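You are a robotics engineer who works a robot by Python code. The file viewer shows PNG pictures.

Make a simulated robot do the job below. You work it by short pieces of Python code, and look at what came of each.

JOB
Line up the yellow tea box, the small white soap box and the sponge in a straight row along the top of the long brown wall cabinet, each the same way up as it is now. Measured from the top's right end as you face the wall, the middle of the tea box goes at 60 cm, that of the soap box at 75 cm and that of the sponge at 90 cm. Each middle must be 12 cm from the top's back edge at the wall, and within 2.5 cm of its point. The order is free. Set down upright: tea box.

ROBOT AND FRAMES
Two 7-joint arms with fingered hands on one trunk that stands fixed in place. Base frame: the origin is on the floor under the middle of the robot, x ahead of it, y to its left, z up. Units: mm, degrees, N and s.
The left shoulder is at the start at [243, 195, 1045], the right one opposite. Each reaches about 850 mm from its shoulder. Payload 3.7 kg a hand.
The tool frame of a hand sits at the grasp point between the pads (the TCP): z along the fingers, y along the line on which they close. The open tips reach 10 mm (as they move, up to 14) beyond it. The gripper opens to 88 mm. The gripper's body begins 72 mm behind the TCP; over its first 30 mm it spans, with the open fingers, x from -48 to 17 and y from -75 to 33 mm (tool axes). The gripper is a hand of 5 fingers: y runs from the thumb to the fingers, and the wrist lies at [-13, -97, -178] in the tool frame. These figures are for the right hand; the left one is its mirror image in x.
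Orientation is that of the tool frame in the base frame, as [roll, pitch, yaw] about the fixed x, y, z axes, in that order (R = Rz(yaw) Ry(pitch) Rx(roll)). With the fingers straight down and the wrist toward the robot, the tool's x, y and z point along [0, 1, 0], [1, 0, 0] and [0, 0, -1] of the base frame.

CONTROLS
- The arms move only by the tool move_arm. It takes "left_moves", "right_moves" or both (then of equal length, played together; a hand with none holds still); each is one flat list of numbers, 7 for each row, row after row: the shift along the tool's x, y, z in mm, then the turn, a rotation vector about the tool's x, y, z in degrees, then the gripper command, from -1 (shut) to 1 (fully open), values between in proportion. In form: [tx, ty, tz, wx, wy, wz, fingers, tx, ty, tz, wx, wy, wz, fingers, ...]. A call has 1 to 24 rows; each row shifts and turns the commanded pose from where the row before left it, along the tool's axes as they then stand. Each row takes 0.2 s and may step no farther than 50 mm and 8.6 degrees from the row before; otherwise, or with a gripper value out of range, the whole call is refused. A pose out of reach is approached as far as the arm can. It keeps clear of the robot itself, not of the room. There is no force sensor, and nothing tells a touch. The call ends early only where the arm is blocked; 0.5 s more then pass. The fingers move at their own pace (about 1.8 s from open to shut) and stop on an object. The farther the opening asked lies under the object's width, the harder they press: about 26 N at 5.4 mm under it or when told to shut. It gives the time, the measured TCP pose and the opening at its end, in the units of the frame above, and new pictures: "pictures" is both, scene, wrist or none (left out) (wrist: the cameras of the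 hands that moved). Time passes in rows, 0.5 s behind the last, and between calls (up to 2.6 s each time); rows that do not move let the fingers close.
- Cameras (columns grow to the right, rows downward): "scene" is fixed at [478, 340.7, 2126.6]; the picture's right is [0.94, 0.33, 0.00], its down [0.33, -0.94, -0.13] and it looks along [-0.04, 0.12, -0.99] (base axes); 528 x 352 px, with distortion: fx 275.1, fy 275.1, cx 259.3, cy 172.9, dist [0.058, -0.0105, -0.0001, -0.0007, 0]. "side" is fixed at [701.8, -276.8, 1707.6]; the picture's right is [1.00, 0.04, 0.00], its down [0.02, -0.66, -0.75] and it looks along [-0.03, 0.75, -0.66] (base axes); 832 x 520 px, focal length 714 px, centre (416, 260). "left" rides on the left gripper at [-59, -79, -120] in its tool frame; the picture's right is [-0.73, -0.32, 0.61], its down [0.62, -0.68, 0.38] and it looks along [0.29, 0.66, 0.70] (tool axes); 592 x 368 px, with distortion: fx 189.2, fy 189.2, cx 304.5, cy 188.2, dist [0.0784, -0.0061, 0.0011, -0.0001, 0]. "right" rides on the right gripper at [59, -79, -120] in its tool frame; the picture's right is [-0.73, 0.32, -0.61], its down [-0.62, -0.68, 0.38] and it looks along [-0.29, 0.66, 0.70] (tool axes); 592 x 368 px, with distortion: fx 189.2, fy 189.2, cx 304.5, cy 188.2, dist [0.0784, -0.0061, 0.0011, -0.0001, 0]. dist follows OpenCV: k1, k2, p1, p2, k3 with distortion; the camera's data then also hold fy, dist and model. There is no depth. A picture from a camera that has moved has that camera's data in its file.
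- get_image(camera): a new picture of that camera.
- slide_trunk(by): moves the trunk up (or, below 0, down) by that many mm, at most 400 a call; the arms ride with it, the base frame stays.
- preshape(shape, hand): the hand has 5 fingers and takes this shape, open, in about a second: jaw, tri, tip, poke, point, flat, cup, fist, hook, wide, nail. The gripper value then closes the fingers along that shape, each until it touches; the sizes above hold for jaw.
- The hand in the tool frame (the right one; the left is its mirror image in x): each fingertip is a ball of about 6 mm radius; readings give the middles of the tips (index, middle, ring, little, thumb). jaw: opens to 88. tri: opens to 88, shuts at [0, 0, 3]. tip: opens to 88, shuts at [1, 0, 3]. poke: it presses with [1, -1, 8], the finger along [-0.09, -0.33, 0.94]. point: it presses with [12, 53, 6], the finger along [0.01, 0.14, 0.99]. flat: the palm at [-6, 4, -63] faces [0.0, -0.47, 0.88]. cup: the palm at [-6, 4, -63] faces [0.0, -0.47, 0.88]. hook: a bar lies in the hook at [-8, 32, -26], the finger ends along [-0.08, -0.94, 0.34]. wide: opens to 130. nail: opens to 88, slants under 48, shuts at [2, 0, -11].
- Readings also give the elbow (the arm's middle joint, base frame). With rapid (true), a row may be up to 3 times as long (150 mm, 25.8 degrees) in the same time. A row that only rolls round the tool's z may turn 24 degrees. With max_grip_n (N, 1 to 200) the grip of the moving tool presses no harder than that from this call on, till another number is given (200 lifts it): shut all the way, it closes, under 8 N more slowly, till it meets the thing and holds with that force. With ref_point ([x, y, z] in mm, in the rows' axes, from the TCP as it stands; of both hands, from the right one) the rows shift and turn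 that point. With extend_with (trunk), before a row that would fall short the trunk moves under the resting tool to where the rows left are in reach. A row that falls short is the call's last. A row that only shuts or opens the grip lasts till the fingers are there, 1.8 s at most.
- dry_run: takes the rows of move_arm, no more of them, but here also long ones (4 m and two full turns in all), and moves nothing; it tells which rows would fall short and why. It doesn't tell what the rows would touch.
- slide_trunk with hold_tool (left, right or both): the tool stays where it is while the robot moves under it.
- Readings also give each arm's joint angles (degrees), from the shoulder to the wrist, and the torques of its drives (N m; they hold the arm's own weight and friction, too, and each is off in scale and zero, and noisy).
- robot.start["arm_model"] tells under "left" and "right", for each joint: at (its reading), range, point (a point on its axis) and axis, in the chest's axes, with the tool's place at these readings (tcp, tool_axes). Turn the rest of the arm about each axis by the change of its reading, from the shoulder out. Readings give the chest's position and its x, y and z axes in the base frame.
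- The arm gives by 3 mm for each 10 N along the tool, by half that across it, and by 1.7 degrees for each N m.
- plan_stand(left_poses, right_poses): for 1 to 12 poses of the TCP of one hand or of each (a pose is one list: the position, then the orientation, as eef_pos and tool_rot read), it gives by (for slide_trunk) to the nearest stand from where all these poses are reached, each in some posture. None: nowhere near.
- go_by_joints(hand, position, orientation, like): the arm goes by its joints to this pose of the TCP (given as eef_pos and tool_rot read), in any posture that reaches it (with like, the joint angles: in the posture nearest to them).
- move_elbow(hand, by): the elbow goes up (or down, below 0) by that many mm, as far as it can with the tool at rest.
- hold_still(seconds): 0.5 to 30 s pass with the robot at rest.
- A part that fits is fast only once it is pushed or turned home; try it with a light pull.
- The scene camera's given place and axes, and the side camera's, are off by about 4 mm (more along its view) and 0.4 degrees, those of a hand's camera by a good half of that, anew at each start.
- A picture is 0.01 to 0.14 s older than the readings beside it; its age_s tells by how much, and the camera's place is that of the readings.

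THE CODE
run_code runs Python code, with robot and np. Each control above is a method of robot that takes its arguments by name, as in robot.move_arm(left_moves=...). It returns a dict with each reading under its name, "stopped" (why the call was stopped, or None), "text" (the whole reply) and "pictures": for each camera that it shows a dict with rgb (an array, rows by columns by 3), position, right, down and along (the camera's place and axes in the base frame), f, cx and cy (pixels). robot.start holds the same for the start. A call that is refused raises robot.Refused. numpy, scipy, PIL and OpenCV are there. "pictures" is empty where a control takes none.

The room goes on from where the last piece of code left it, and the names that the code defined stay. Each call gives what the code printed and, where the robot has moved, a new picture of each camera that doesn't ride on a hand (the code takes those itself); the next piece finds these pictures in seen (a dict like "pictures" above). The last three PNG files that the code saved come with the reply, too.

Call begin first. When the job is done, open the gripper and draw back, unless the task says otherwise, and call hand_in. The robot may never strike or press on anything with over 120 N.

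Request:
begin()

```text
The code runs in /workdir/runs/start0.
clock: 0.0
left_eef_pos: [394.9, 448.7, 1130.6]
left_tool_rot: [180.0, 0.0, 90.0]
left_opening: 87.5
left_shape: jaw
left_fingertips: [[-4.8, 49.2, 2.0], [9.2, 49.9, 3.4], [22.4, 49.7, -0.5], [35.9, 47.5, -16.0], [0.2, -50.2, 1.1]]
left_joint angles: [-25.4, 73.9, 134.5, 118.7, 109.8, -115.2, 18.5]
left_joint torques: [-0.04, 5.19, 3.25, -1.01, -0.1, 0.44, 0.05]
left_elbow: [170.6, 520.7, 1036.0]
right_eef_pos: [532.9, 25.4, 1201.1]
right_tool_rot: [-180.0, 0.0, 90.0]
right_opening: 87.5
right_shape: jaw
right_fingertips: [[4.5, 48.8, 2.1], [-9.2, 49.6, 3.1], [-22.9, 50.4, -0.2], [-35.7, 47.6, -16.0], [-0.5, -49.6, 0.7]]
right_joint angles: [168.6, 16.4, -63.9, 104.8, -82.4, 115.2, -89.8]
right_joint torques: [12.0, 1.14, 5.04, -3.44, -0.45, 0.0, -0.05]
right_elbow: [491.8, -262.2, 1253.8]
trunk travel left (down, up): [-75.0, 340.0]
chest position: [227.3, -0.8, 1058.2]
chest axes: [[0.7525, 0.0003, -0.6586], [-0.0004, 1.0, 0.0], [0.6586, 0.0003, 0.7525]]
at 0 s; pictures: scene, side
```

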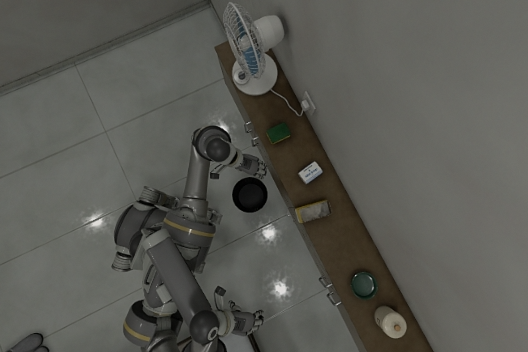

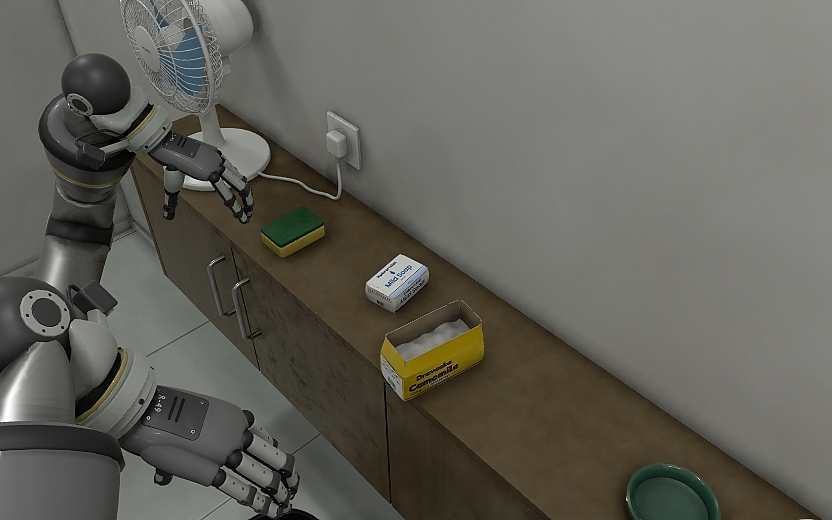

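```python
import numpy as np, cv2
from PIL import Image
print({k:(v if k not in('pictures','text') else '...') for k,v in robot.start.items()})
P=robot.start['pictures']
for k,v in P.items():
    print(k,{a:b for a,b in v.items() if a!='rgb'})
def save(p,name,s=2,crop=None):
    im=p['rgb'] if isinstance(p,dict) else p
    if crop: im=im[crop[1]:crop[3],crop[0]:crop[2]]
    im=cv2.resize(im,None,fx=s,fy=s,interpolation=cv2.INTER_CUBIC)
    Image.fromarray(im).save(name)
save(P['scene'],'scene.png',3)
for c in ['left','right']:
    r=robot.get_image(camera=c)
    print(r.keys())
    p=r['pictures'][c]
    print({a:b for a,b in p.items() if a!='rgb'})
    save(p,c+'.png',2)
```

```text
{'stopped': None, 'text': '...', 'clock': 0.0, 'left_eef_pos': [394.9, 448.7, 1130.6], 'left_tool_rot': [180.0, 0.0, 90.0], 'left_opening': 87.5, 'left_shape': 'jaw', 'left_fingertips': [[-4.8, 49.2, 2.0], [9.2, 49.9, 3.4], [22.4, 49.7, -0.5], [35.9, 47.5, -16.0], [0.2, -50.2, 1.1]], 'left_joint angles': [-25.4, 73.9, 134.5, 118.7, 109.8, -115.2, 18.5], 'left_joint torques': [-0.04, 5.19, 3.25, -1.01, -0.1, 0.44, 0.05], 'left_elbow': [170.6, 520.7, 1036.0], 'right_eef_pos': [532.9, 25.4, 1201.1], 'right_tool_rot': [-180.0, 0.0, 90.0], 'right_opening': 87.5, 'right_shape': 'jaw', 'right_fingertips': [[4.5, 48.8, 2.1], [-9.2, 49.6, 3.1], [-22.9, 50.4, -0.2], [-35.7, 47.6, -16.0], [-0.5, -49.6, 0.7]], 'right_joint angles': [168.6, 16.4, -63.9, 104.8, -82.4, 115.2, -89.8], 'right_joint torques': [12.0, 1.14, 5.04, -3.44, -0.45, 0.0, -0.05], 'right_elbow': [491.8, -262.2, 1253.8], 'trunk travel left (down, up)': [-75.0, 340.0], 'chest position': [227.3, -0.8, 1058.2], 'chest axes': [[0.7525, 0.0003, -0.6586], [-0.0004, 1.0, 0.0], [0.6586, 0.0003, 0.7525]], 'pictures': '...', 'arm_model': {'left':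 {'at': [-25.39, 73.88, 134.5, 118.68, 109.81, -115.17, 18.53], 'range': [[-66.0, 170.0], [-23.0, 147.0], [-147.0, 147.0], [2.0, 144.0], [-164.0, 164.0], [-115.0, 115.0], [-172.0, 172.0]], 'point': [[20.0, 125.0, 0.0], [20.0, 195.0, 0.0], [8.1, 290.9, -25.0], [-29.8, 520.7, -55.9], [-61.5, 520.5, 41.9], [-111.7, 460.5, 235.6], [-57.9, 460.5, 224.3]], 'axis': [[0.0, -1.0, 0.0], [0.9034, 0.0, -0.4288], [0.1191, -0.9607, 0.2508], [0.9331, 0.1946, 0.3025], [0.2406, 0.2874, -0.9271], [-0.0647, -0.9483, -0.3107], [-0.9788, -0.0003, 0.2046]], 'slides': [False, False, False, False, False, False, False], 'tcp': [78.3, 448.0, 165.6], 'tool_axes': [[-0.0004, 1.0, -0.0003], [0.7525, 0.0005, 0.6586], [0.6586, 0.0, -0.7525]]}, 'right': {'at': [168.59, 16.42, -63.89, 104.84, -82.38, 115.16, -89.78], 'range': [[-66.0, 170.0], [-23.0, 147.0], [-147.0, 147.0], [2.0, 144.0], [-164.0, 164.0], [-115.0, 115.0], [-172.0, 172.0]], 'point': [[20.0, -125.0, 0.0], [20.0, -195.0, 0.0], [38.9, -223.2, 93.9], [71.7, -263.2, 323.0], [33.3, -175.8, 361.1], [-53.8, 13.2, 378.6], [0.0, 13.2, 367.3]], 'axis': [[0.0, -1.0, 0.0], [0.9802, 0.0, -0.1978], [0.1897, -0.2826, 0.9403], [-0.9048, -0.4221, 0.0557], [-0.417, 0.905, 0.0837], [-0.205, -0.0039, -0.9787], [0.9788, 0.0002, -0.205]], 'slides': [False, False, False, False, False, False, False], 'tcp': [136.2, 25.9, 308.5], 'tool_axes': [[-0.0002, 1.0, 0.0], [0.7528, 0.0001, 0.6583], [0.6583, 0.0001, -0.7528]]}}}
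scene {'position': array([ 478. ,  340.7, 2126.6]), 'right': array([0.9448, 0.3276, 0.    ]), 'down': array([ 0.325 , -0.9372, -0.127 ]), 'along': array([-0.0416,  0.12  , -0.9919]), 'f': 275.1, 'cx': 259.3, 'cy': 172.9, 'fy': 275.1, 'dist': array([ 0.058 , -0.0105, -0.0001, -0.0007,  0.    ]), 'model': 'radial', 'age_s': 0.11}
right {'position': array([ 453.8,   87. , 1321.5]), 'right': array([ 0.3238, -0.7257,  0.6071]), 'down': array([-0.6813, -0.624 , -0.3826]), 'along': array([ 0.6565, -0.2898, -0.6965]), 'f': 189.2, 'cx': 304.5, 'cy': 188.2, 'fy': 189.2, 'dist': array([ 0.0784, -0.0061,  0.0011, -0.0001,  0.    ]), 'model': 'radial', 'age_s': 0.019}
left {'position': array([ 315.2,  388.2, 1253. ]), 'right': array([-0.3224, -0.727 , -0.6064]), 'down': array([-0.6833,  0.622 , -0.3823]), 'along': array([ 0.655 ,  0.2911, -0.6973]), 'f': 189.2, 'cx': 304.5, 'cy': 188.2, 'fy': 189.2, 'dist': array([ 0.0784, -0.0061,  0.0011, -0.0001,  0.    ]), 'model': 'radial', 'age_s': 0.024}
side {'position': array([ 701.8, -276.8, 1707.6]), 'right': array([0.9993, 0.0368, 0.    ]), 'down': array([ 0.0243, -0.6611, -0.7499]), 'along': array([-0.0276,  0.7494, -0.6616]), 'f': 714.3, 'cx': 416.0, 'cy': 260.0, 'age_s': 0.1}
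dict_keys(['stopped', 'text', 'taken', 'pictures'])
{'position': array([ 315.2,  388.2, 1253. ]), 'right': array([-0.3224, -0.727 , -0.6064]), 'down': array([-0.6833,  0.622 , -0.3823]), 'along': array([ 0.655 ,  0.2911, -0.6973]), 'f': 189.2, 'cx': 304.5, 'cy': 188.2, 'fy': 189.2, 'dist': array([ 0.0784, -0.0061,  0.0011, -0.0001,  0.    ]), 'model': 'radial', 'age_s': 0.024}
dict_keys(['stopped', 'text', 'taken', 'pictures'])
{'position': array([ 453.8,   87. , 1321.5]), 'right': array([ 0.3238, -0.7257,  0.6071]), 'down': array([-0.6813, -0.624 , -0.3826]), 'along': array([ 0.6565, -0.2898, -0.6965]), 'f': 189.2, 'cx': 304.5, 'cy': 188.2, 'fy': 189.2, 'dist': array([ 0.0784, -0.0061,  0.0011, -0.0001,  0.    ]), 'model': 'radial', 'age_s': 0.019}
at 0 s; pictures: scene.png, left.png, right.png
```

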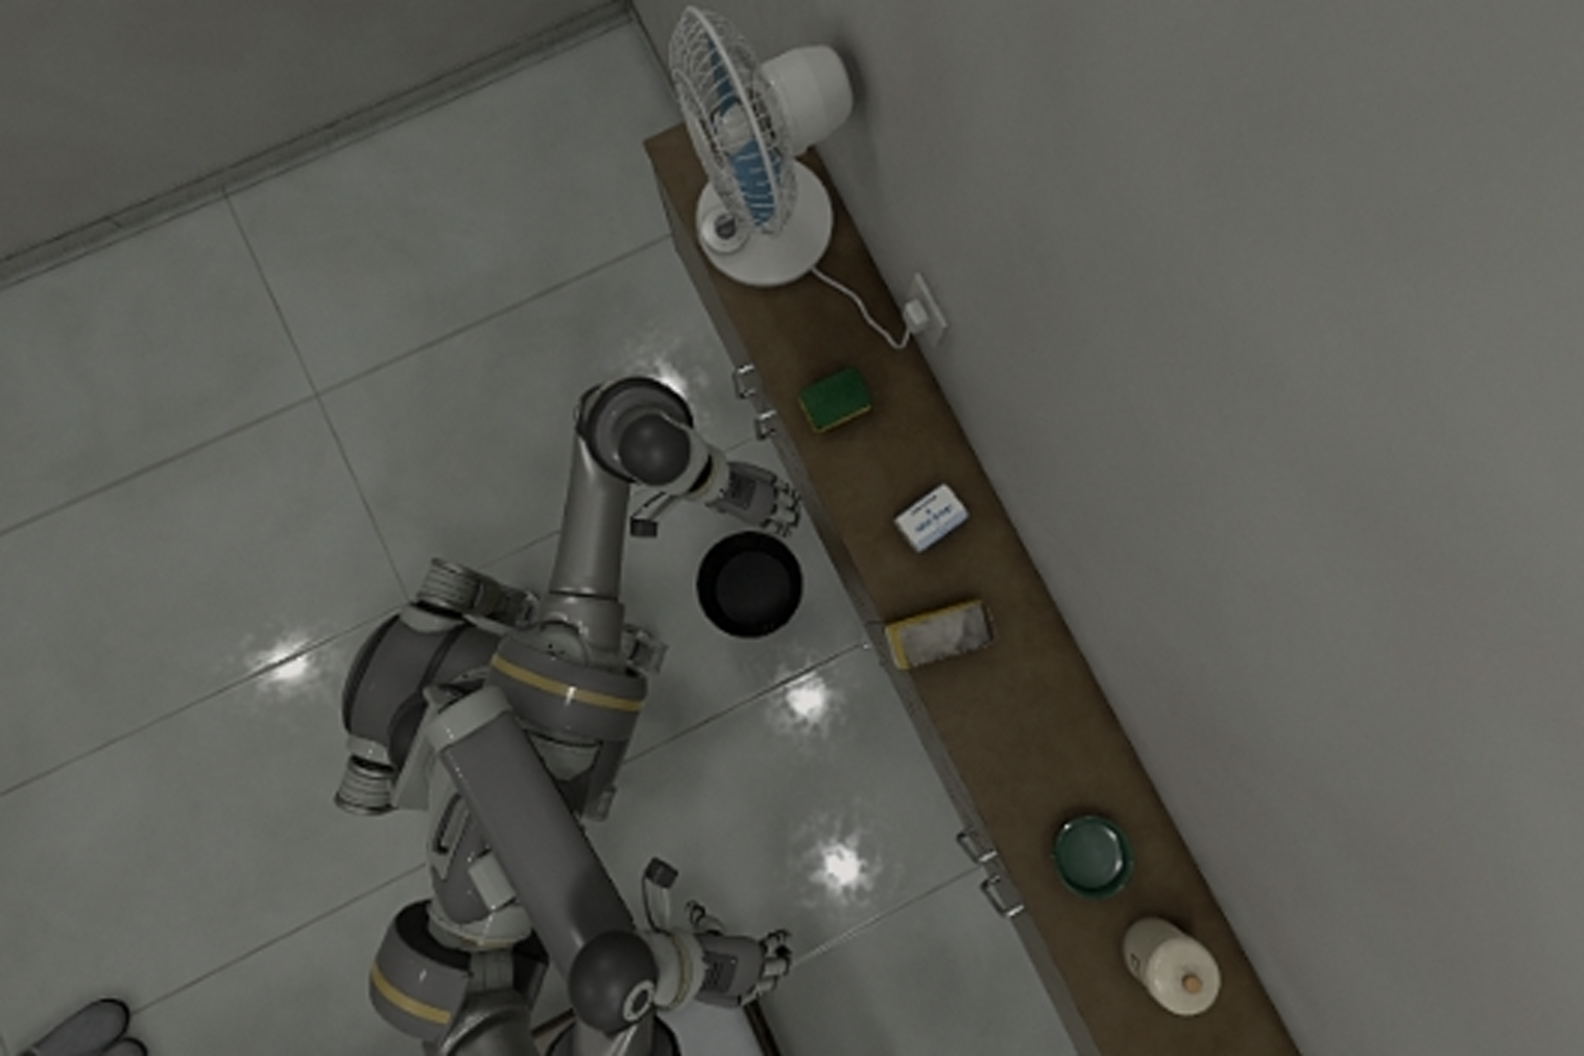

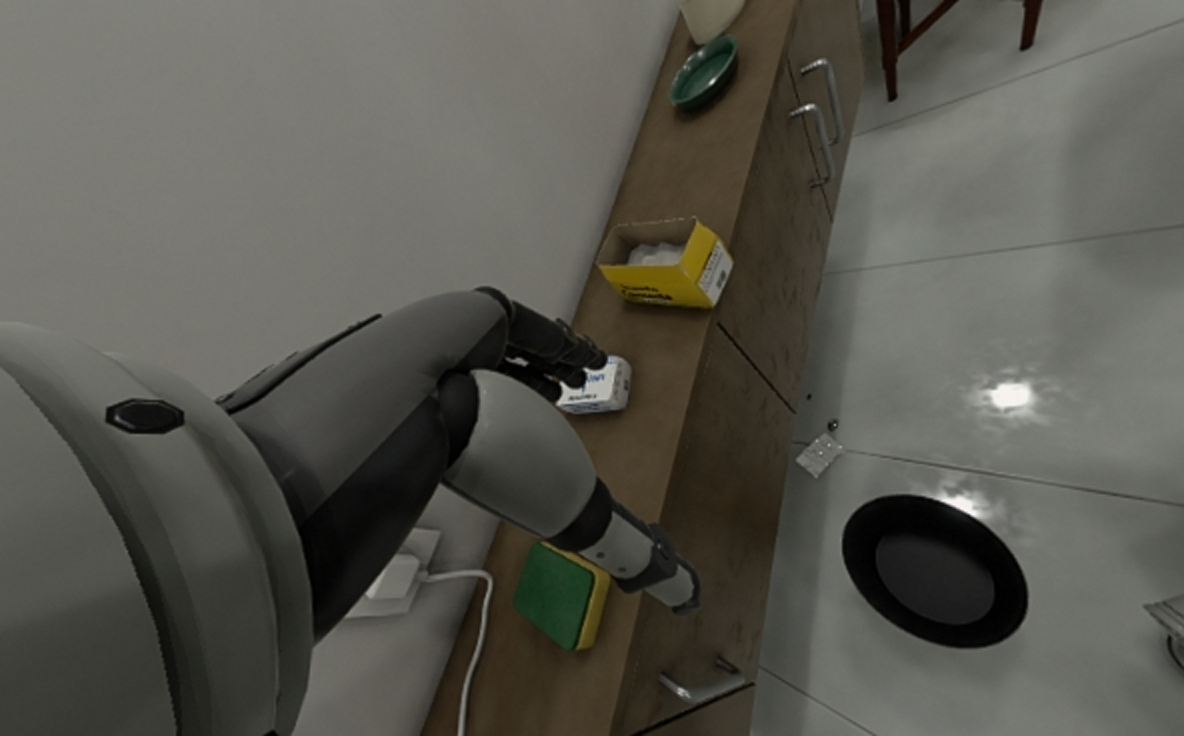

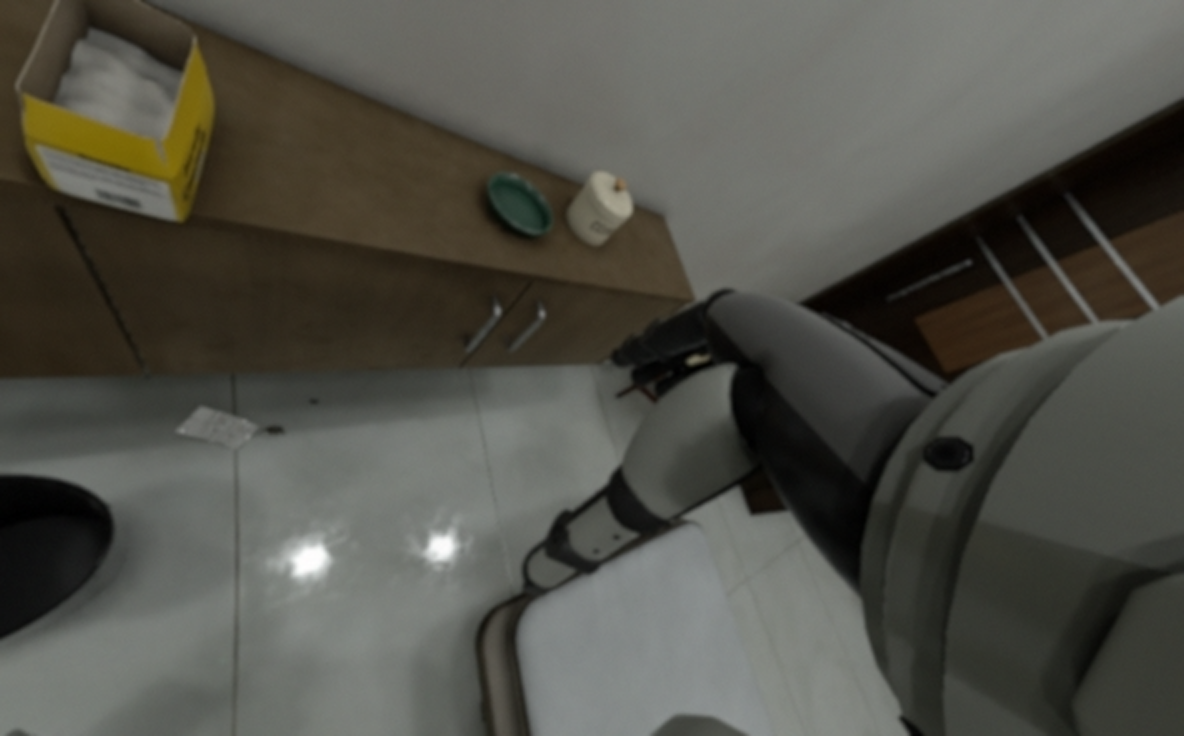

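```python
from scipy.spatial.transform import Rotation as Rot
def K_of(p): return np.array([[p['f'],0,p['cx']],[0,p.get('fy',p['f']),p['cy']],[0,0,1.]])
def Rc(p): return np.array([p['right'],p['down'],p['along']])
def dist_of(p): return np.array(p.get('dist',np.zeros(5)),float)
def ray(p,u,v):
    x=cv2.undistortPointsIter(np.array([[[u,v]]],float),K_of(p),dist_of(p),None,None,(3,100,1e-9))[0,0]
    d=Rc(p).T@np.array([x[0],x[1],1.]); return np.array(p['position'],float),d/np.linalg.norm(d)
def onz(p,u,v,z):
    o,d=ray(p,u,v); return o+d*(z-o[2])/d[2]
def proj(p,X):
    X=np.atleast_2d(np.array(X,float)); Y=(X-p['position'])@Rc(p).T
    q,_=cv2.projectPoints(Y,np.zeros(3),np.zeros(3),K_of(p),dist_of(p)); return q[:,0,:]
def tri(obs):
    A=np.zeros((3,3));b=np.zeros(3);rs=[]
    for p,u,v in obs:
        o,d=ray(p,u,v);M=np.eye(3)-np.outer(d,d);A+=M;b+=M@o;rs.append((o,M))
    X=np.linalg.solve(A,b); return X,[round(float(np.linalg.norm(M@(X-o))),1) for o,M in rs]
def zoom(p,name,crop,s,gain=1.5,step=10):
    im=p['rgb'][crop[1]:crop[3],crop[0]:crop[2]]
    im=cv2.resize(im,None,fx=s,fy=s,interpolation=cv2.INTER_CUBIC)
    im=np.clip(im.astype(float)*gain,0,255).astype(np.uint8).copy()
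    for u in range((crop[0]//step+1)*step,crop[2],step):
        x=int((u-crop[0]+.5)*s); cv2.line(im,(x,0),(x,8),(255,0,0),1); cv2.putText(im,str(u),(x-12,20),0,.4,(255,0,0),1)
    for v in range((crop[1]//step+1)*step,crop[3],step):
        y=int((v-crop[1]+.5)*s); cv2.line(im,(0,y),(8,y),(255,0,0),1); cv2.putText(im,str(v),(10,y+4),0,.4,(255,0,0),1)
    Image.fromarray(im).save(name)
np.set_printoptions(precision=1,suppress=True)
P0=dict(P)
zoom(P0['scene'],'a.png',(250,110,350,240),8)
zoom(P0['side'],'b.png',(240,190,510,420),5,step=20)
zoom(P0['right'],'c.png',(220,60,380,200),7)
```

```text
at 0 s; pictures: a.png, b.png, c.png
```

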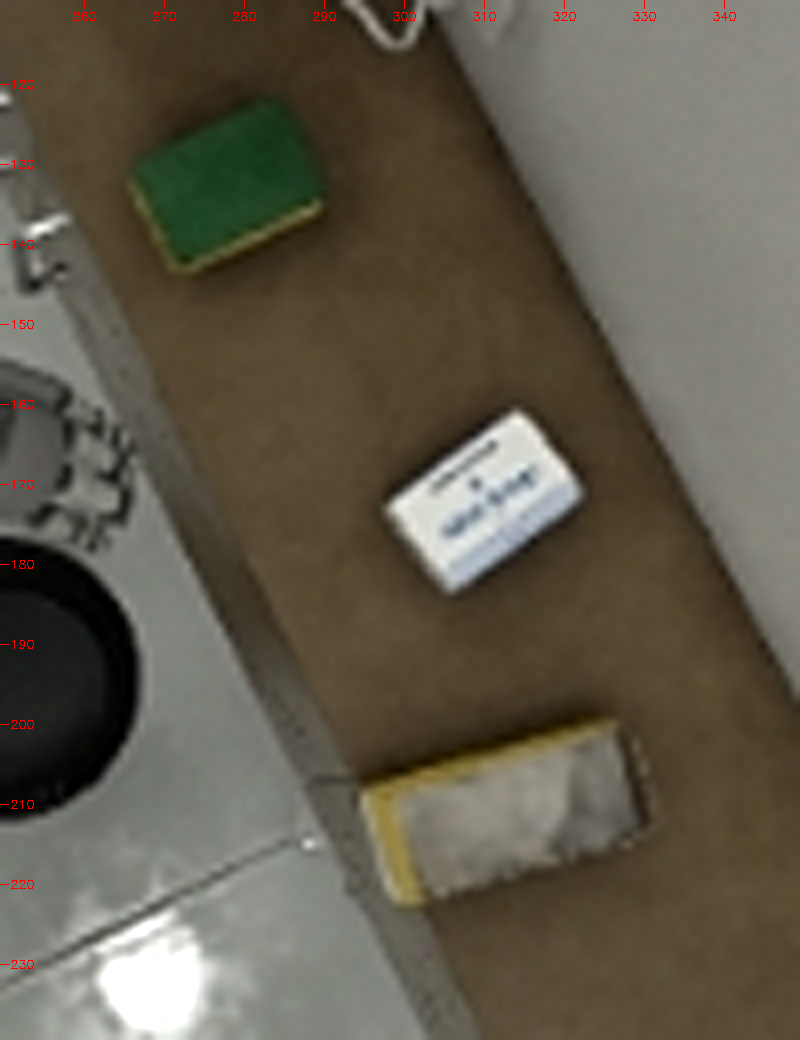

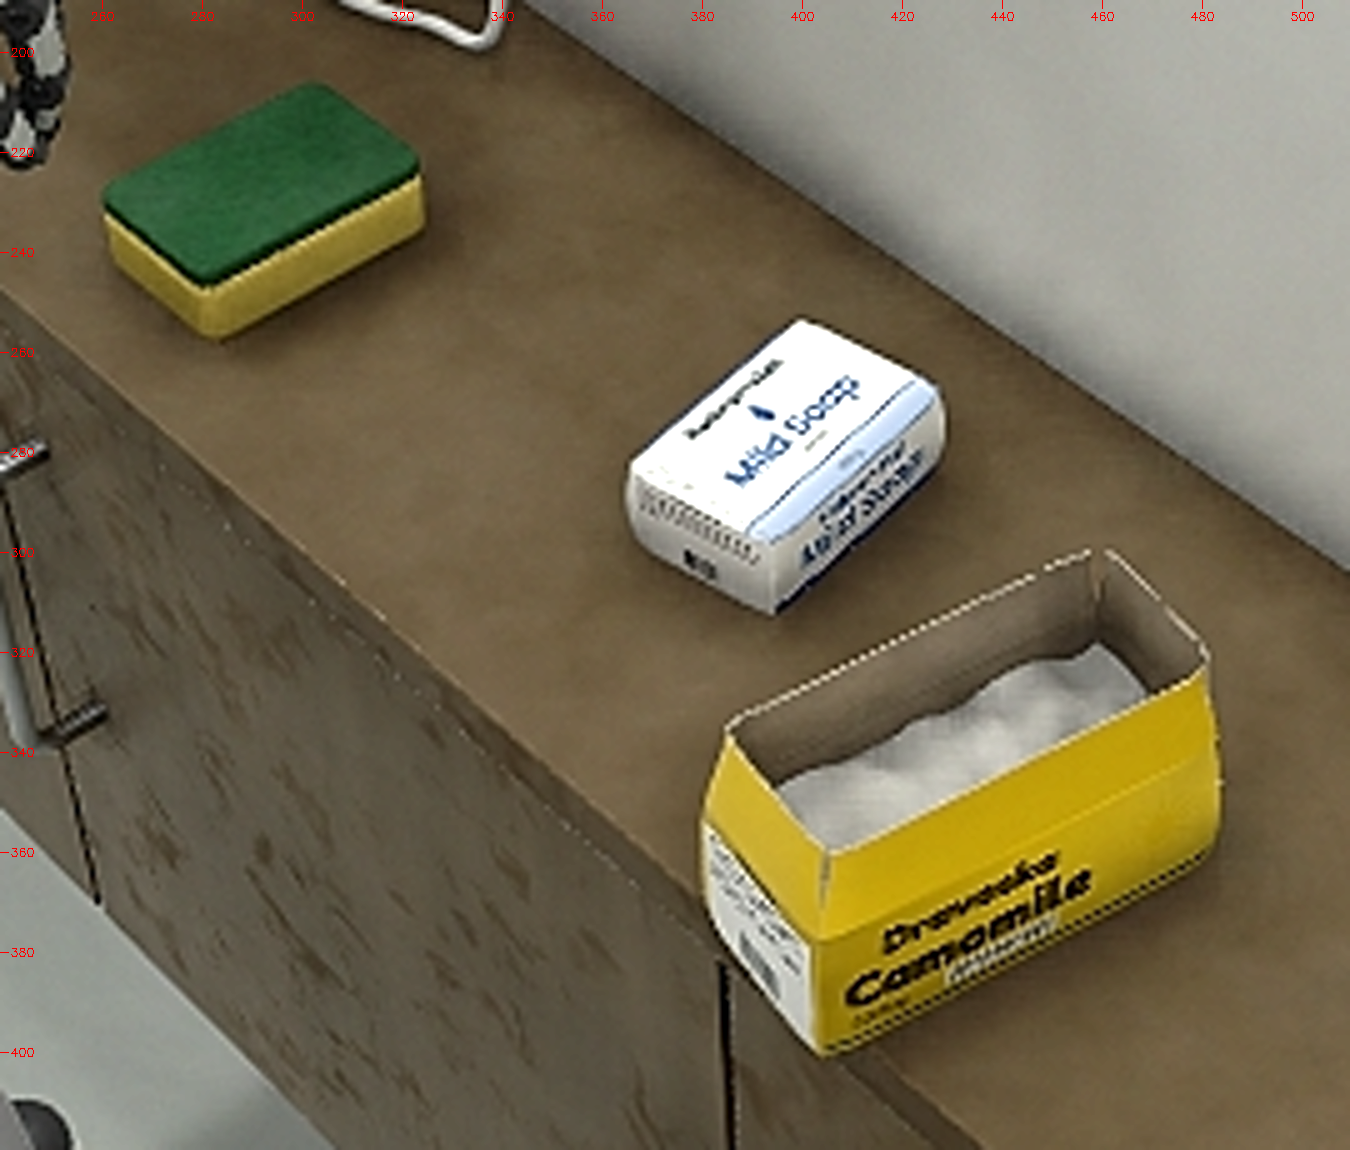

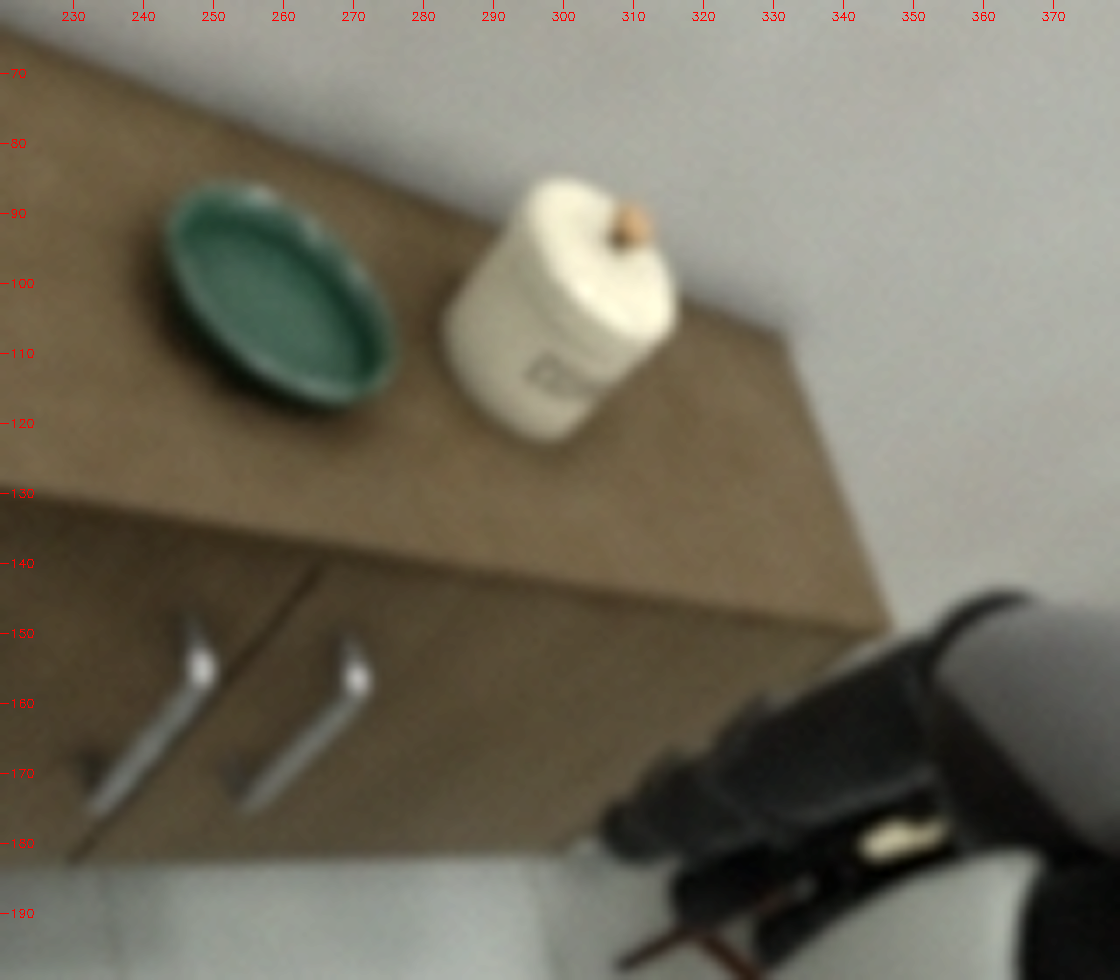

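```python
def Z(c,s): return lambda x,y:(c[0]+x/s-.5,c[1]+y/s-.5)
A=Z((250,110),8);B=Z((240,190),5);C=Z((220,60),7)
sc,sd,rt,lf=P0['scene'],P0['side'],P0['right'],P0['left']
L=lambda x,y:(x/2-.5,y/2-.5)
print('soap top')
for a,b in [((386,508),(632,463)),((518,408),(803,320)),((583,490),(940,388)),((452,594),(770,543))]:
    print(tri([(sc,*A(*a)),(sd,*B(*b))]))
print('sponge top')
for a,b in [((128,168),(98,195)),((275,92),(315,76)),((328,195),(427,160)),((180,268),(203,284))]:
    print(tri([(sc,*A(*a)),(sd,*B(*b))]))
print('tea top')
for a,b,l,r in [((397,800),(728,727),(680,266),(22,92)),((630,725),(1098,547),(597,264),None),((655,835),(1210,655),(612,227),None),((428,903),(828,855),(696,218),(162,142))]:
    o=[(sc,*A(*a)),(sd,*B(*b)),(lf,*L(*l))]
    if r:o.append((rt,*L(*r)))
    print(tri(o))
print('tea bottom near corner',tri([(sd,*B(822,1056)),(rt,*L(183,221)),(lf,*L(733,263))]))
print('door gap top',tri([(sd,*B(722,962)),(rt,*L(58,206)),(lf,*L(718,322)),(sc,*A(352,778))]))
```

```text
soap top
(array([589.6, 540. , 936.3]), [3.2, 3.2])
(array([640.3, 617. , 931.2]), [2.2, 2.2])
(array([687.1, 585. , 931.3]), [1.7, 1.7])
(array([636.6, 506.7, 935.9]), [1.7, 1.7])
sponge top
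(array([393.2, 675.5, 930.2]), [1.8, 1.8])
(array([457.6, 743.2, 932.2]), [2.5, 2.5])
(array([504.1, 697. , 931.6]), [2.5, 2.5])
(array([438.3, 631.1, 929. ]), [1.1, 1.1])
tea top
(array([633.6, 385.5, 979.5]), [4.2, 3.9, 7.9, 0.3])
(array([736.2, 459. , 982.6]), [6.3, 2.0, 7.8])
(array([765.1, 413.1, 986.4]), [3.1, 3.2, 4.4])
(array([663.9, 341. , 982.3]), [4.3, 1.8, 4.9, 1.9])
tea bottom near corner (array([659.3, 334. , 903.7]), [4.2, 1.3, 4.8])
door gap top (array([625.7, 392.1, 873.6]), [4.2, 0.6, 6.4, 6.5])
at 0 s; pictures: none, as the robot has not moved
```

```python
S3=lambda x,y:(x/3-.5,y/3-.5)
for z in (900,):
    print('back scene',[onz(sc,*S3(*q),z) for q in [(820,160),(1000,500),(1200,885),(1296,1050)]])
    print('back scene',[onz(sc,*A(*q),z) for q in [(440,30),(600,340),(798,705)]])
    print('back side',[onz(sd,*B(*q),z) for q in [(530,5),(900,262),(1345,570)]],onz(sd,812,517,z))
    print('front side',[onz(sd,*B(*q),z) for q in [(2,288),(380,612),(690,890),(980,1145)]])
    print('back right',[onz(rt,*C(*q),z) for q in [(2,27),(400,195),(783,335)]])
    print('front right',[onz(rt,*C(*q),z) for q in [(2,482),(400,552),(892,626)]])
    print('left end',onz(sc,*S3(644,142),z),onz(sd,220,104,z))
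    print('dish',onz(sc,*S3(1093,855),z+20),onz(rt,*C(280,295),z+20),onz(lf,*L(704,72),z+20))
    print('knob',tri([(sc,*S3(1191,983)),(rt,*C(632,224))]))
```

```text
back scene [array([ 300.2, 1048.5,  900. ]), array([728.7, 626.1, 900. ]), array([1146.,  198.,  900.]), array([1315.2,   40. ,  900. ])]
back scene [array([532.5, 818.9, 900. ]), array([674.1, 675.8, 900. ]), array([838.2, 515.2, 900. ])]
back side [array([525.4, 834.6, 900. ]), array([672.5, 686.3, 900. ]), array([819.7, 538.4, 900. ])] [1165.8  184.4  900. ]
front side [array([359.8, 660.7, 900. ]), array([514.1, 508.4, 900. ]), array([620.7, 398.9, 900. ]), array([706.7, 312. , 900. ])]
back right [array([1013.4,  333. ,  900. ]), array([1150.4,  188.5,  900. ]), array([1379.6,  -33.2,  900. ])]
front right [array([816.2, 197.7, 900. ]), array([938.3,  74.5, 900. ]), array([1213.4, -195. ,  900. ])]
left end [ 29.8 985.1 900. ] [ 203.6 1156.8  900. ]
dish [989.3 188.3 920. ] [988.3 183.4 920. ] [989.3 167.8 920. ]
knob (array([1108.3,   91.9, 1003.7]), [2.7, 2.7])
at 0 s; pictures: none, as the robot has not moved
```

```python
st={k:v for k,v in robot.start.items()}
grip={'left':1.0,'right':1.0}
def upd(r):
    for k,v in r.items():
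        if k not in('pictures',): st[k]=v
    return r
def pose(h): return np.array(st[h+'_eef_pos'],float),Rot.from_euler('xyz',st[h+'_tool_rot'],degrees=True).as_matrix()
def Rdown(a,tilt=0,side=0):
    # tool y heading a (deg), z down; tilt>0: fingers tip forward (toward +y)
    a=np.radians(a);y=np.array([np.cos(a),np.sin(a),0]);z=np.array([0,0,-1.]);R=np.array([np.cross(y,z),y,z]).T
    return R@Rot.from_euler('x',-tilt,degrees=True).as_matrix()@Rot.from_euler('y',side,degrees=True).as_matrix()
def eul(R): return Rot.from_matrix(R).as_euler('xyz',degrees=True).tolist()
def rows_to(p0,R0,p1,R1,g,step=30,ang=6):
    rv=Rot.from_matrix(R0.T@R1).as_rotvec(degrees=True);p1=np.array(p1,float)
    n=max(1,int(np.ceil(max(np.linalg.norm(p1-p0)/step,np.linalg.norm(rv)/ang))))
    out=[];R=R0.copy();dR=Rot.from_rotvec(rv/n,degrees=True).as_matrix()
    for i in range(n):
        out.append(list(R.T@(p1-p0)/n)+list(rv/n)+[g]);R=R@dR
    return out
def path_rows(h,wps,g=None,step=30,ang=6):
    p,R=pose(h);out=[]
    g=grip[h] if g is None else g
    for q,Q in wps:
        Q=R if Q is None else Q
        out+=rows_to(p,R,q,Q,g,step,ang);p,R=np.array(q,float),Q
    return out
flat=lambda rows:[float(x) for r in rows for x in r]
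def show(h):
    print(h,'pos',st[h+'_eef_pos'],'rot',st[h+'_tool_rot'],'open',st[h+'_opening'],'q',st[h+'_joint angles'],'elbow',st[h+'_elbow'],'chest',st['chest position'],'stopped',st['stopped'])
def go(h,wps,g=None,step=30,ang=6,pics='none',**kw):
    rows=path_rows(h,wps,g,step,ang)
    if g is not None: grip[h]=g
    for i in range(0,len(rows),24):
        r=upd(robot.move_arm(**{h+'_moves':flat(rows[i:i+24])},**kw))
        if r['stopped']: print('STOPPED',r['stopped']);break
    show(h);return r
def dry(h,wps):
    rows=path_rows(h,wps,None,4000,720)
    r=robot.dry_run(**{h+'_moves':flat(rows)});print(r['text']);return r
def snap(c): return robot.get_image(camera=c)['pictures'][c]
r=dry('right',[((800,-120,1200),Rdown(-25))])
print(r.keys())
```

```text
every row is in reach
right fingertips at the last pose, as now bent (base frame): [[847.0, -136.0, 1197.0], [842.0, -149.0, 1196.0], [836.0, -161.0, 1199.0], [829.0, -172.0, 1215.0], [755.0, -98.0, 1198.0]]
dict_keys(['stopped', 'text', 'every row is in reach', 'right fingertips at the last pose, as now bent (base frame)', 'pictures'])
at 0 s; pictures: scene, side
```

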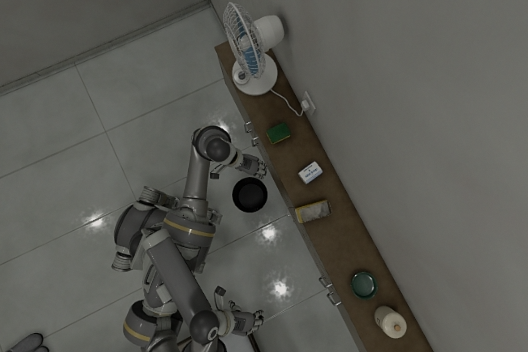

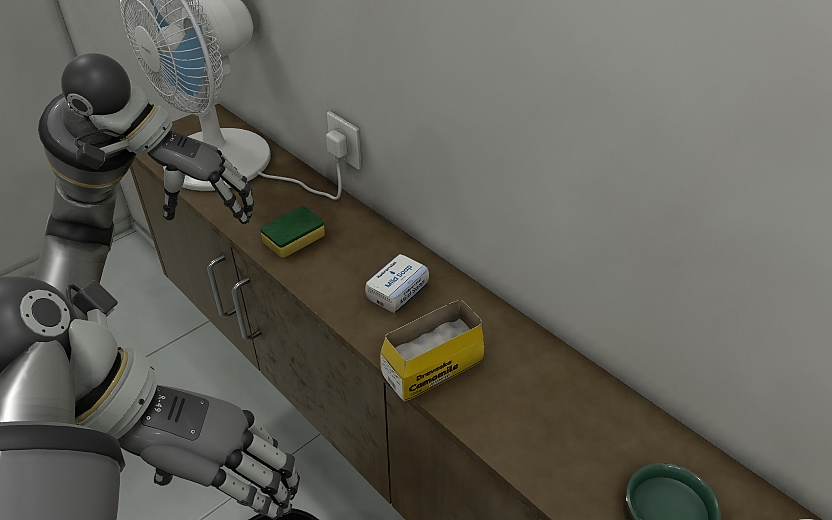

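```python
go('right',[((800,-120,1200),Rdown(-25))])
R1=snap('right');save(R1,'r1.png',2)
dry('right',[((930,-190,1130),Rdown(-25))])
```

```text
right pos [799.3, -118.9, 1199.7] rot [-179.7, 0.1, 65.0] open 87.6 q [161.7, 18.4, -79.9, 61.1, -108.6, 105.9, -119.7] elbow [516.8, -273.1, 1214.0] chest [227.2, -0.9, 1058.2] stopped None
right hand would fall short: row 1 (row 1: the arm is stretched; short by 15.0 mm and 0.0 degrees; no clear posture reaches the last pose from here; it does with the tool turned by [10.0, -28.0, 0.0] degrees about the base axes; with extend_with the robot looks for a place from which the rows are in reach)
right fingertips at the last pose, as now bent (base frame): [[978.0, -207.0, 1129.0], [973.0, -220.0, 1128.0], [967.0, -232.0, 1131.0], [960.0, -243.0, 1147.0], [886.0, -169.0, 1129.0]]
at 3 s; pictures: scene, side, r1.png
```

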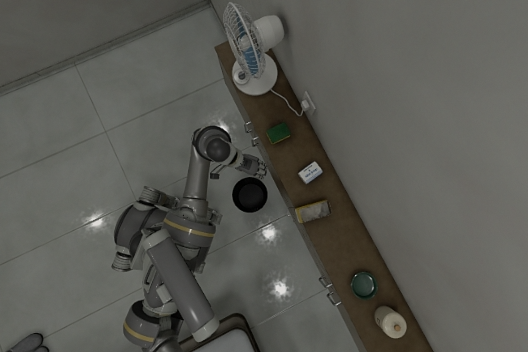

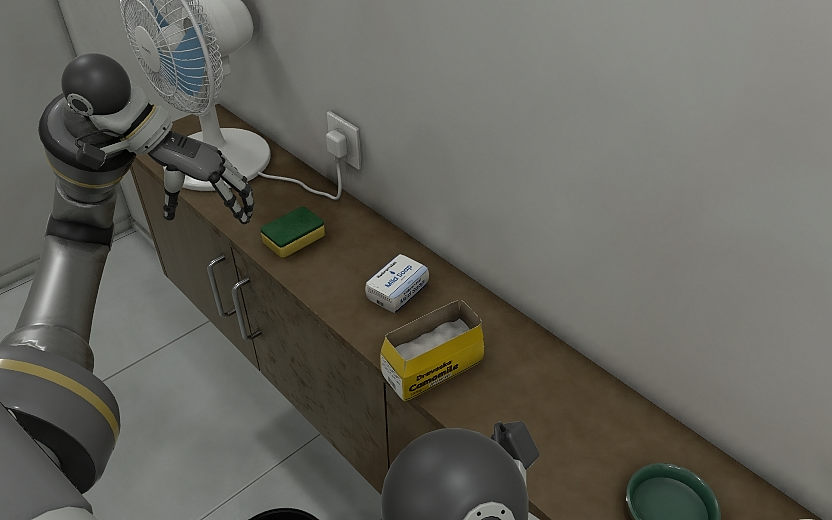

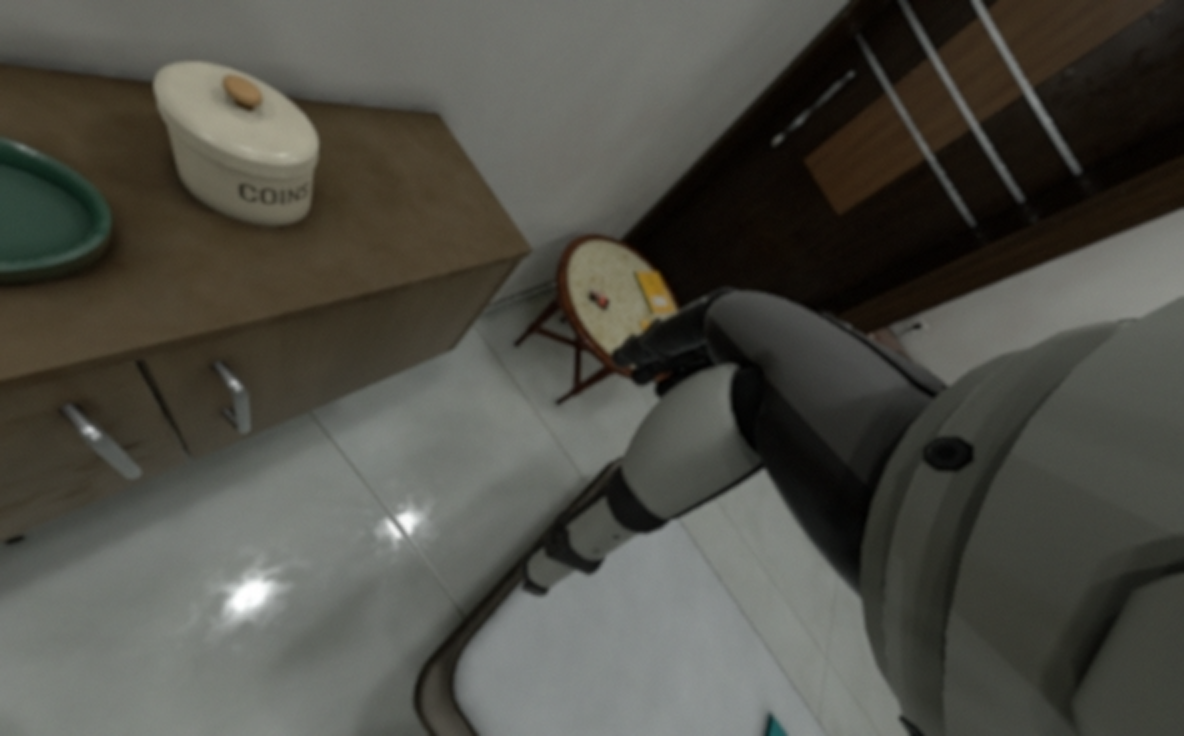

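```python
go('right',[((850,-340,1150),Rdown(10,10))])
R2=snap('right');save(R2,'r2.png',2)
zoom(R1,'a.png',(190,30,300,150),8)
print(onz(R1,*L(438,114),900),onz(R1,*L(531,250),900))
print(proj(R2,[[1380,-30,900],[1214,-195,900]]))
```

```text
right pos [848.7, -335.5, 1151.2] rot [170.2, 0.1, 99.2] open 87.6 q [158.7, 47.1, -87.4, 62.4, -89.7, 72.2, -172.5] elbow [462.3, -419.7, 1157.4] chest [227.3, -0.9, 1057.7] stopped None
[1383.   -37.9  900. ] [1214.9 -202.6  900. ]
[[246.   93.5]
 [255.7 145.1]]
at 5 s; pictures: scene, side, r2.png, a.png
```

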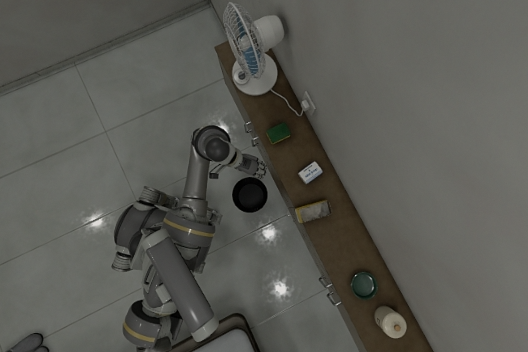

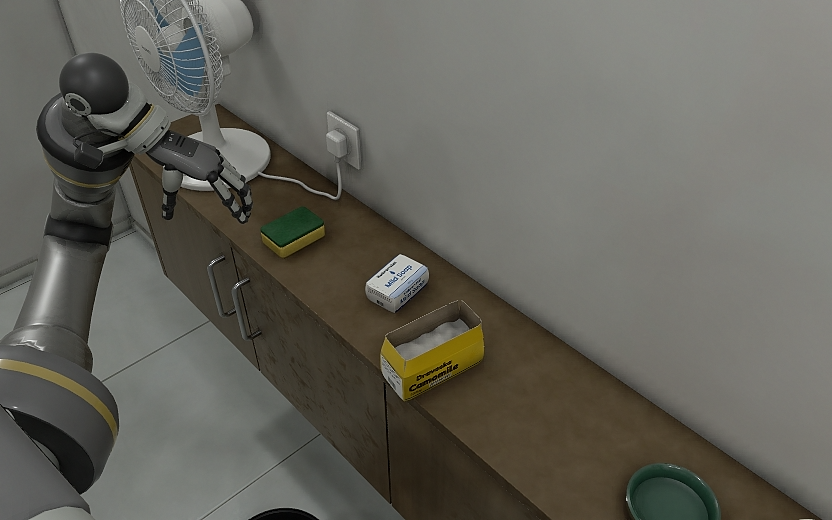

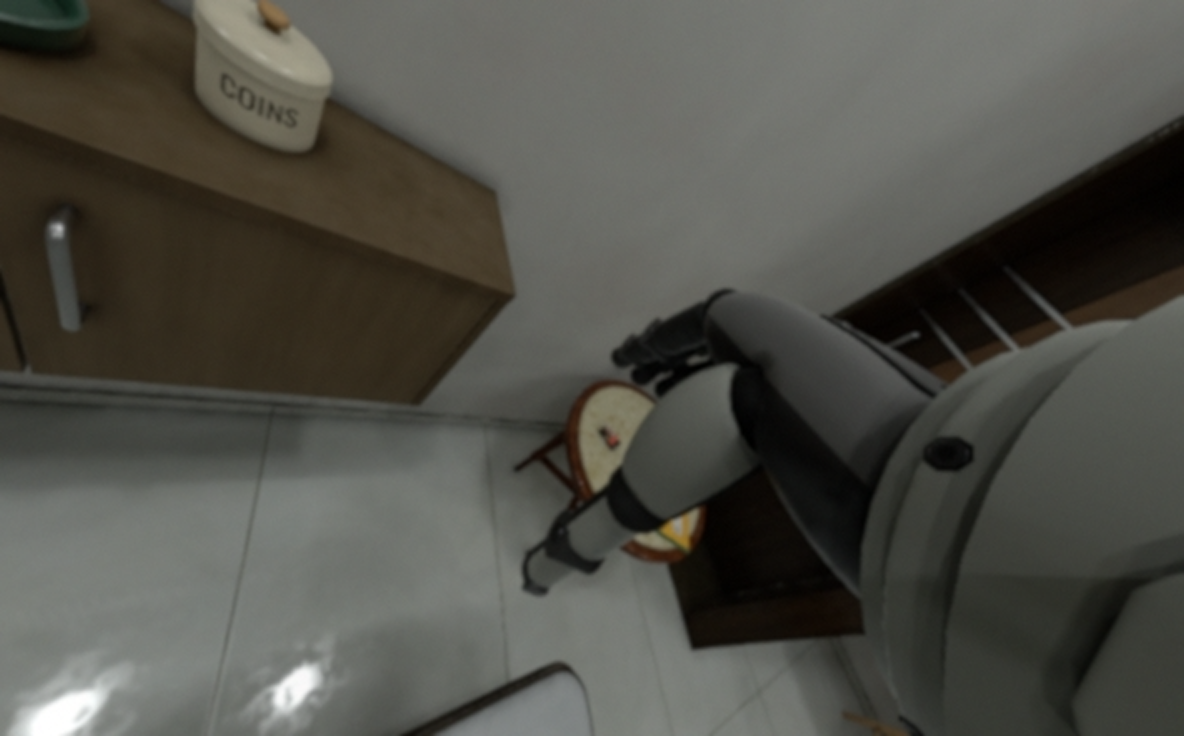

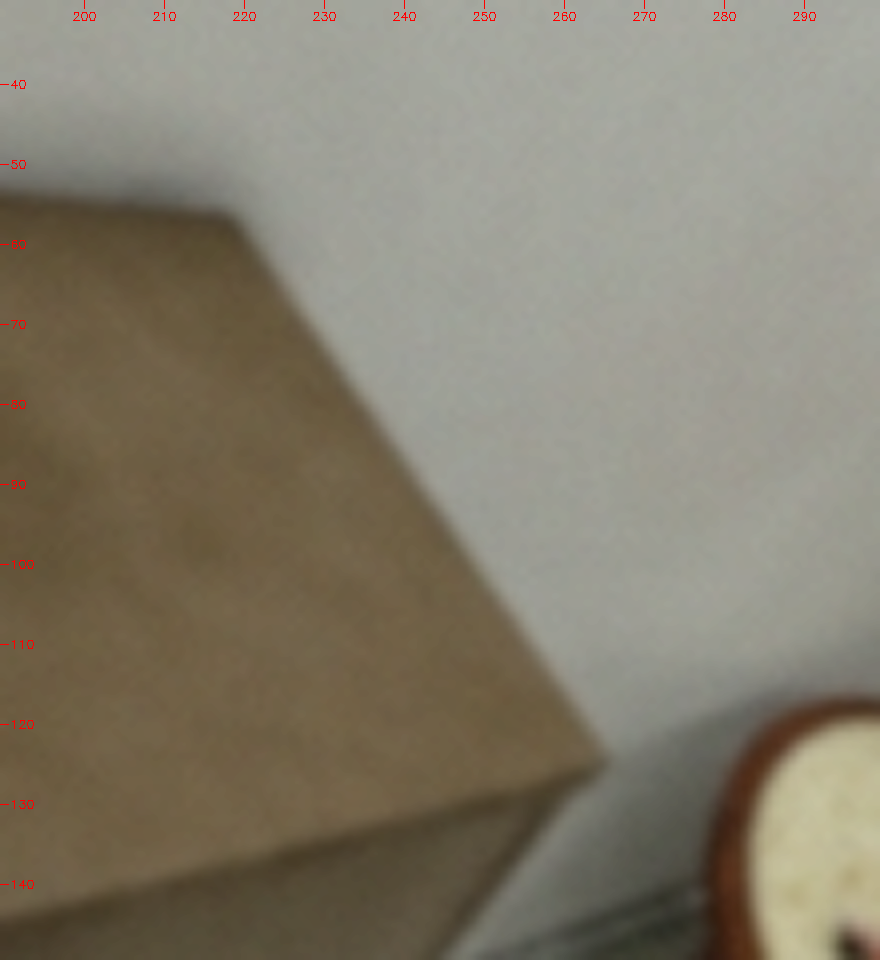

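```python
D=Z((190,30),8)
b=tri([(rt,*C(785,335)),(R1,*D(234,212)),(R2,*L(497,192))]);f=tri([(rt,*C(894,627)),(R1,*D(614,764)),(R2,*L(515,294))])
print(b,f)
for z in (895,900,905):
  print(z,[onz(p,*q,z) for p,q in [(rt,C(785,335)),(R1,D(234,212)),(R2,L(497,192))]],[onz(p,*q,z) for p,q in [(rt,C(894,627)),(R1,D(614,764)),(R2,L(515,294))]])
print('knob',tri([(sc,*S3(1191,983)),(rt,*C(632,224)),(R1,*L(243,90)),(R2,*L(273,16))]))
zoom(seen['side'],'a.png',(100,0,380,220),4,step=20)
zoom(seen['scene'],'b.png',(200,0,330,130),7)
```

```text
(array([1388.1,  -36.4,  897.2]), [1.2, 2.0, 1.2]) (array([1214. , -201.2,  900.5]), [4.4, 5.1, 0.9])
895 [array([1392.9,  -35.9,  895. ]), array([1393.3,  -38.2,  895. ]), array([1390.1,  -34.8,  895. ])] [array([1223.3, -200.1,  895. ]), array([1221. , -208.9,  895. ]), array([1220.4, -199.3,  895. ])]
900 [array([1381.9,  -34.4,  900. ]), array([1385.8,  -38.1,  900. ]), array([1381.1,  -38.3,  900. ])] [array([1214.3, -196.8,  900. ]), array([1215.5, -206.9,  900. ]), array([1213.8, -200.5,  900. ])]
905 [array([1370.9,  -33. ,  905. ]), array([1378.2,  -38.1,  905. ]), array([1372.2,  -41.9,  905. ])] [array([1205.3, -193.4,  905. ]), array([1210. , -204.8,  905. ]), array([1207.2, -201.8,  905. ])]
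knob (array([1111.3,   90. , 1001.1]), [4.4, 2.0, 4.0, 1.1])
at 5 s; pictures: a.png, b.png
```

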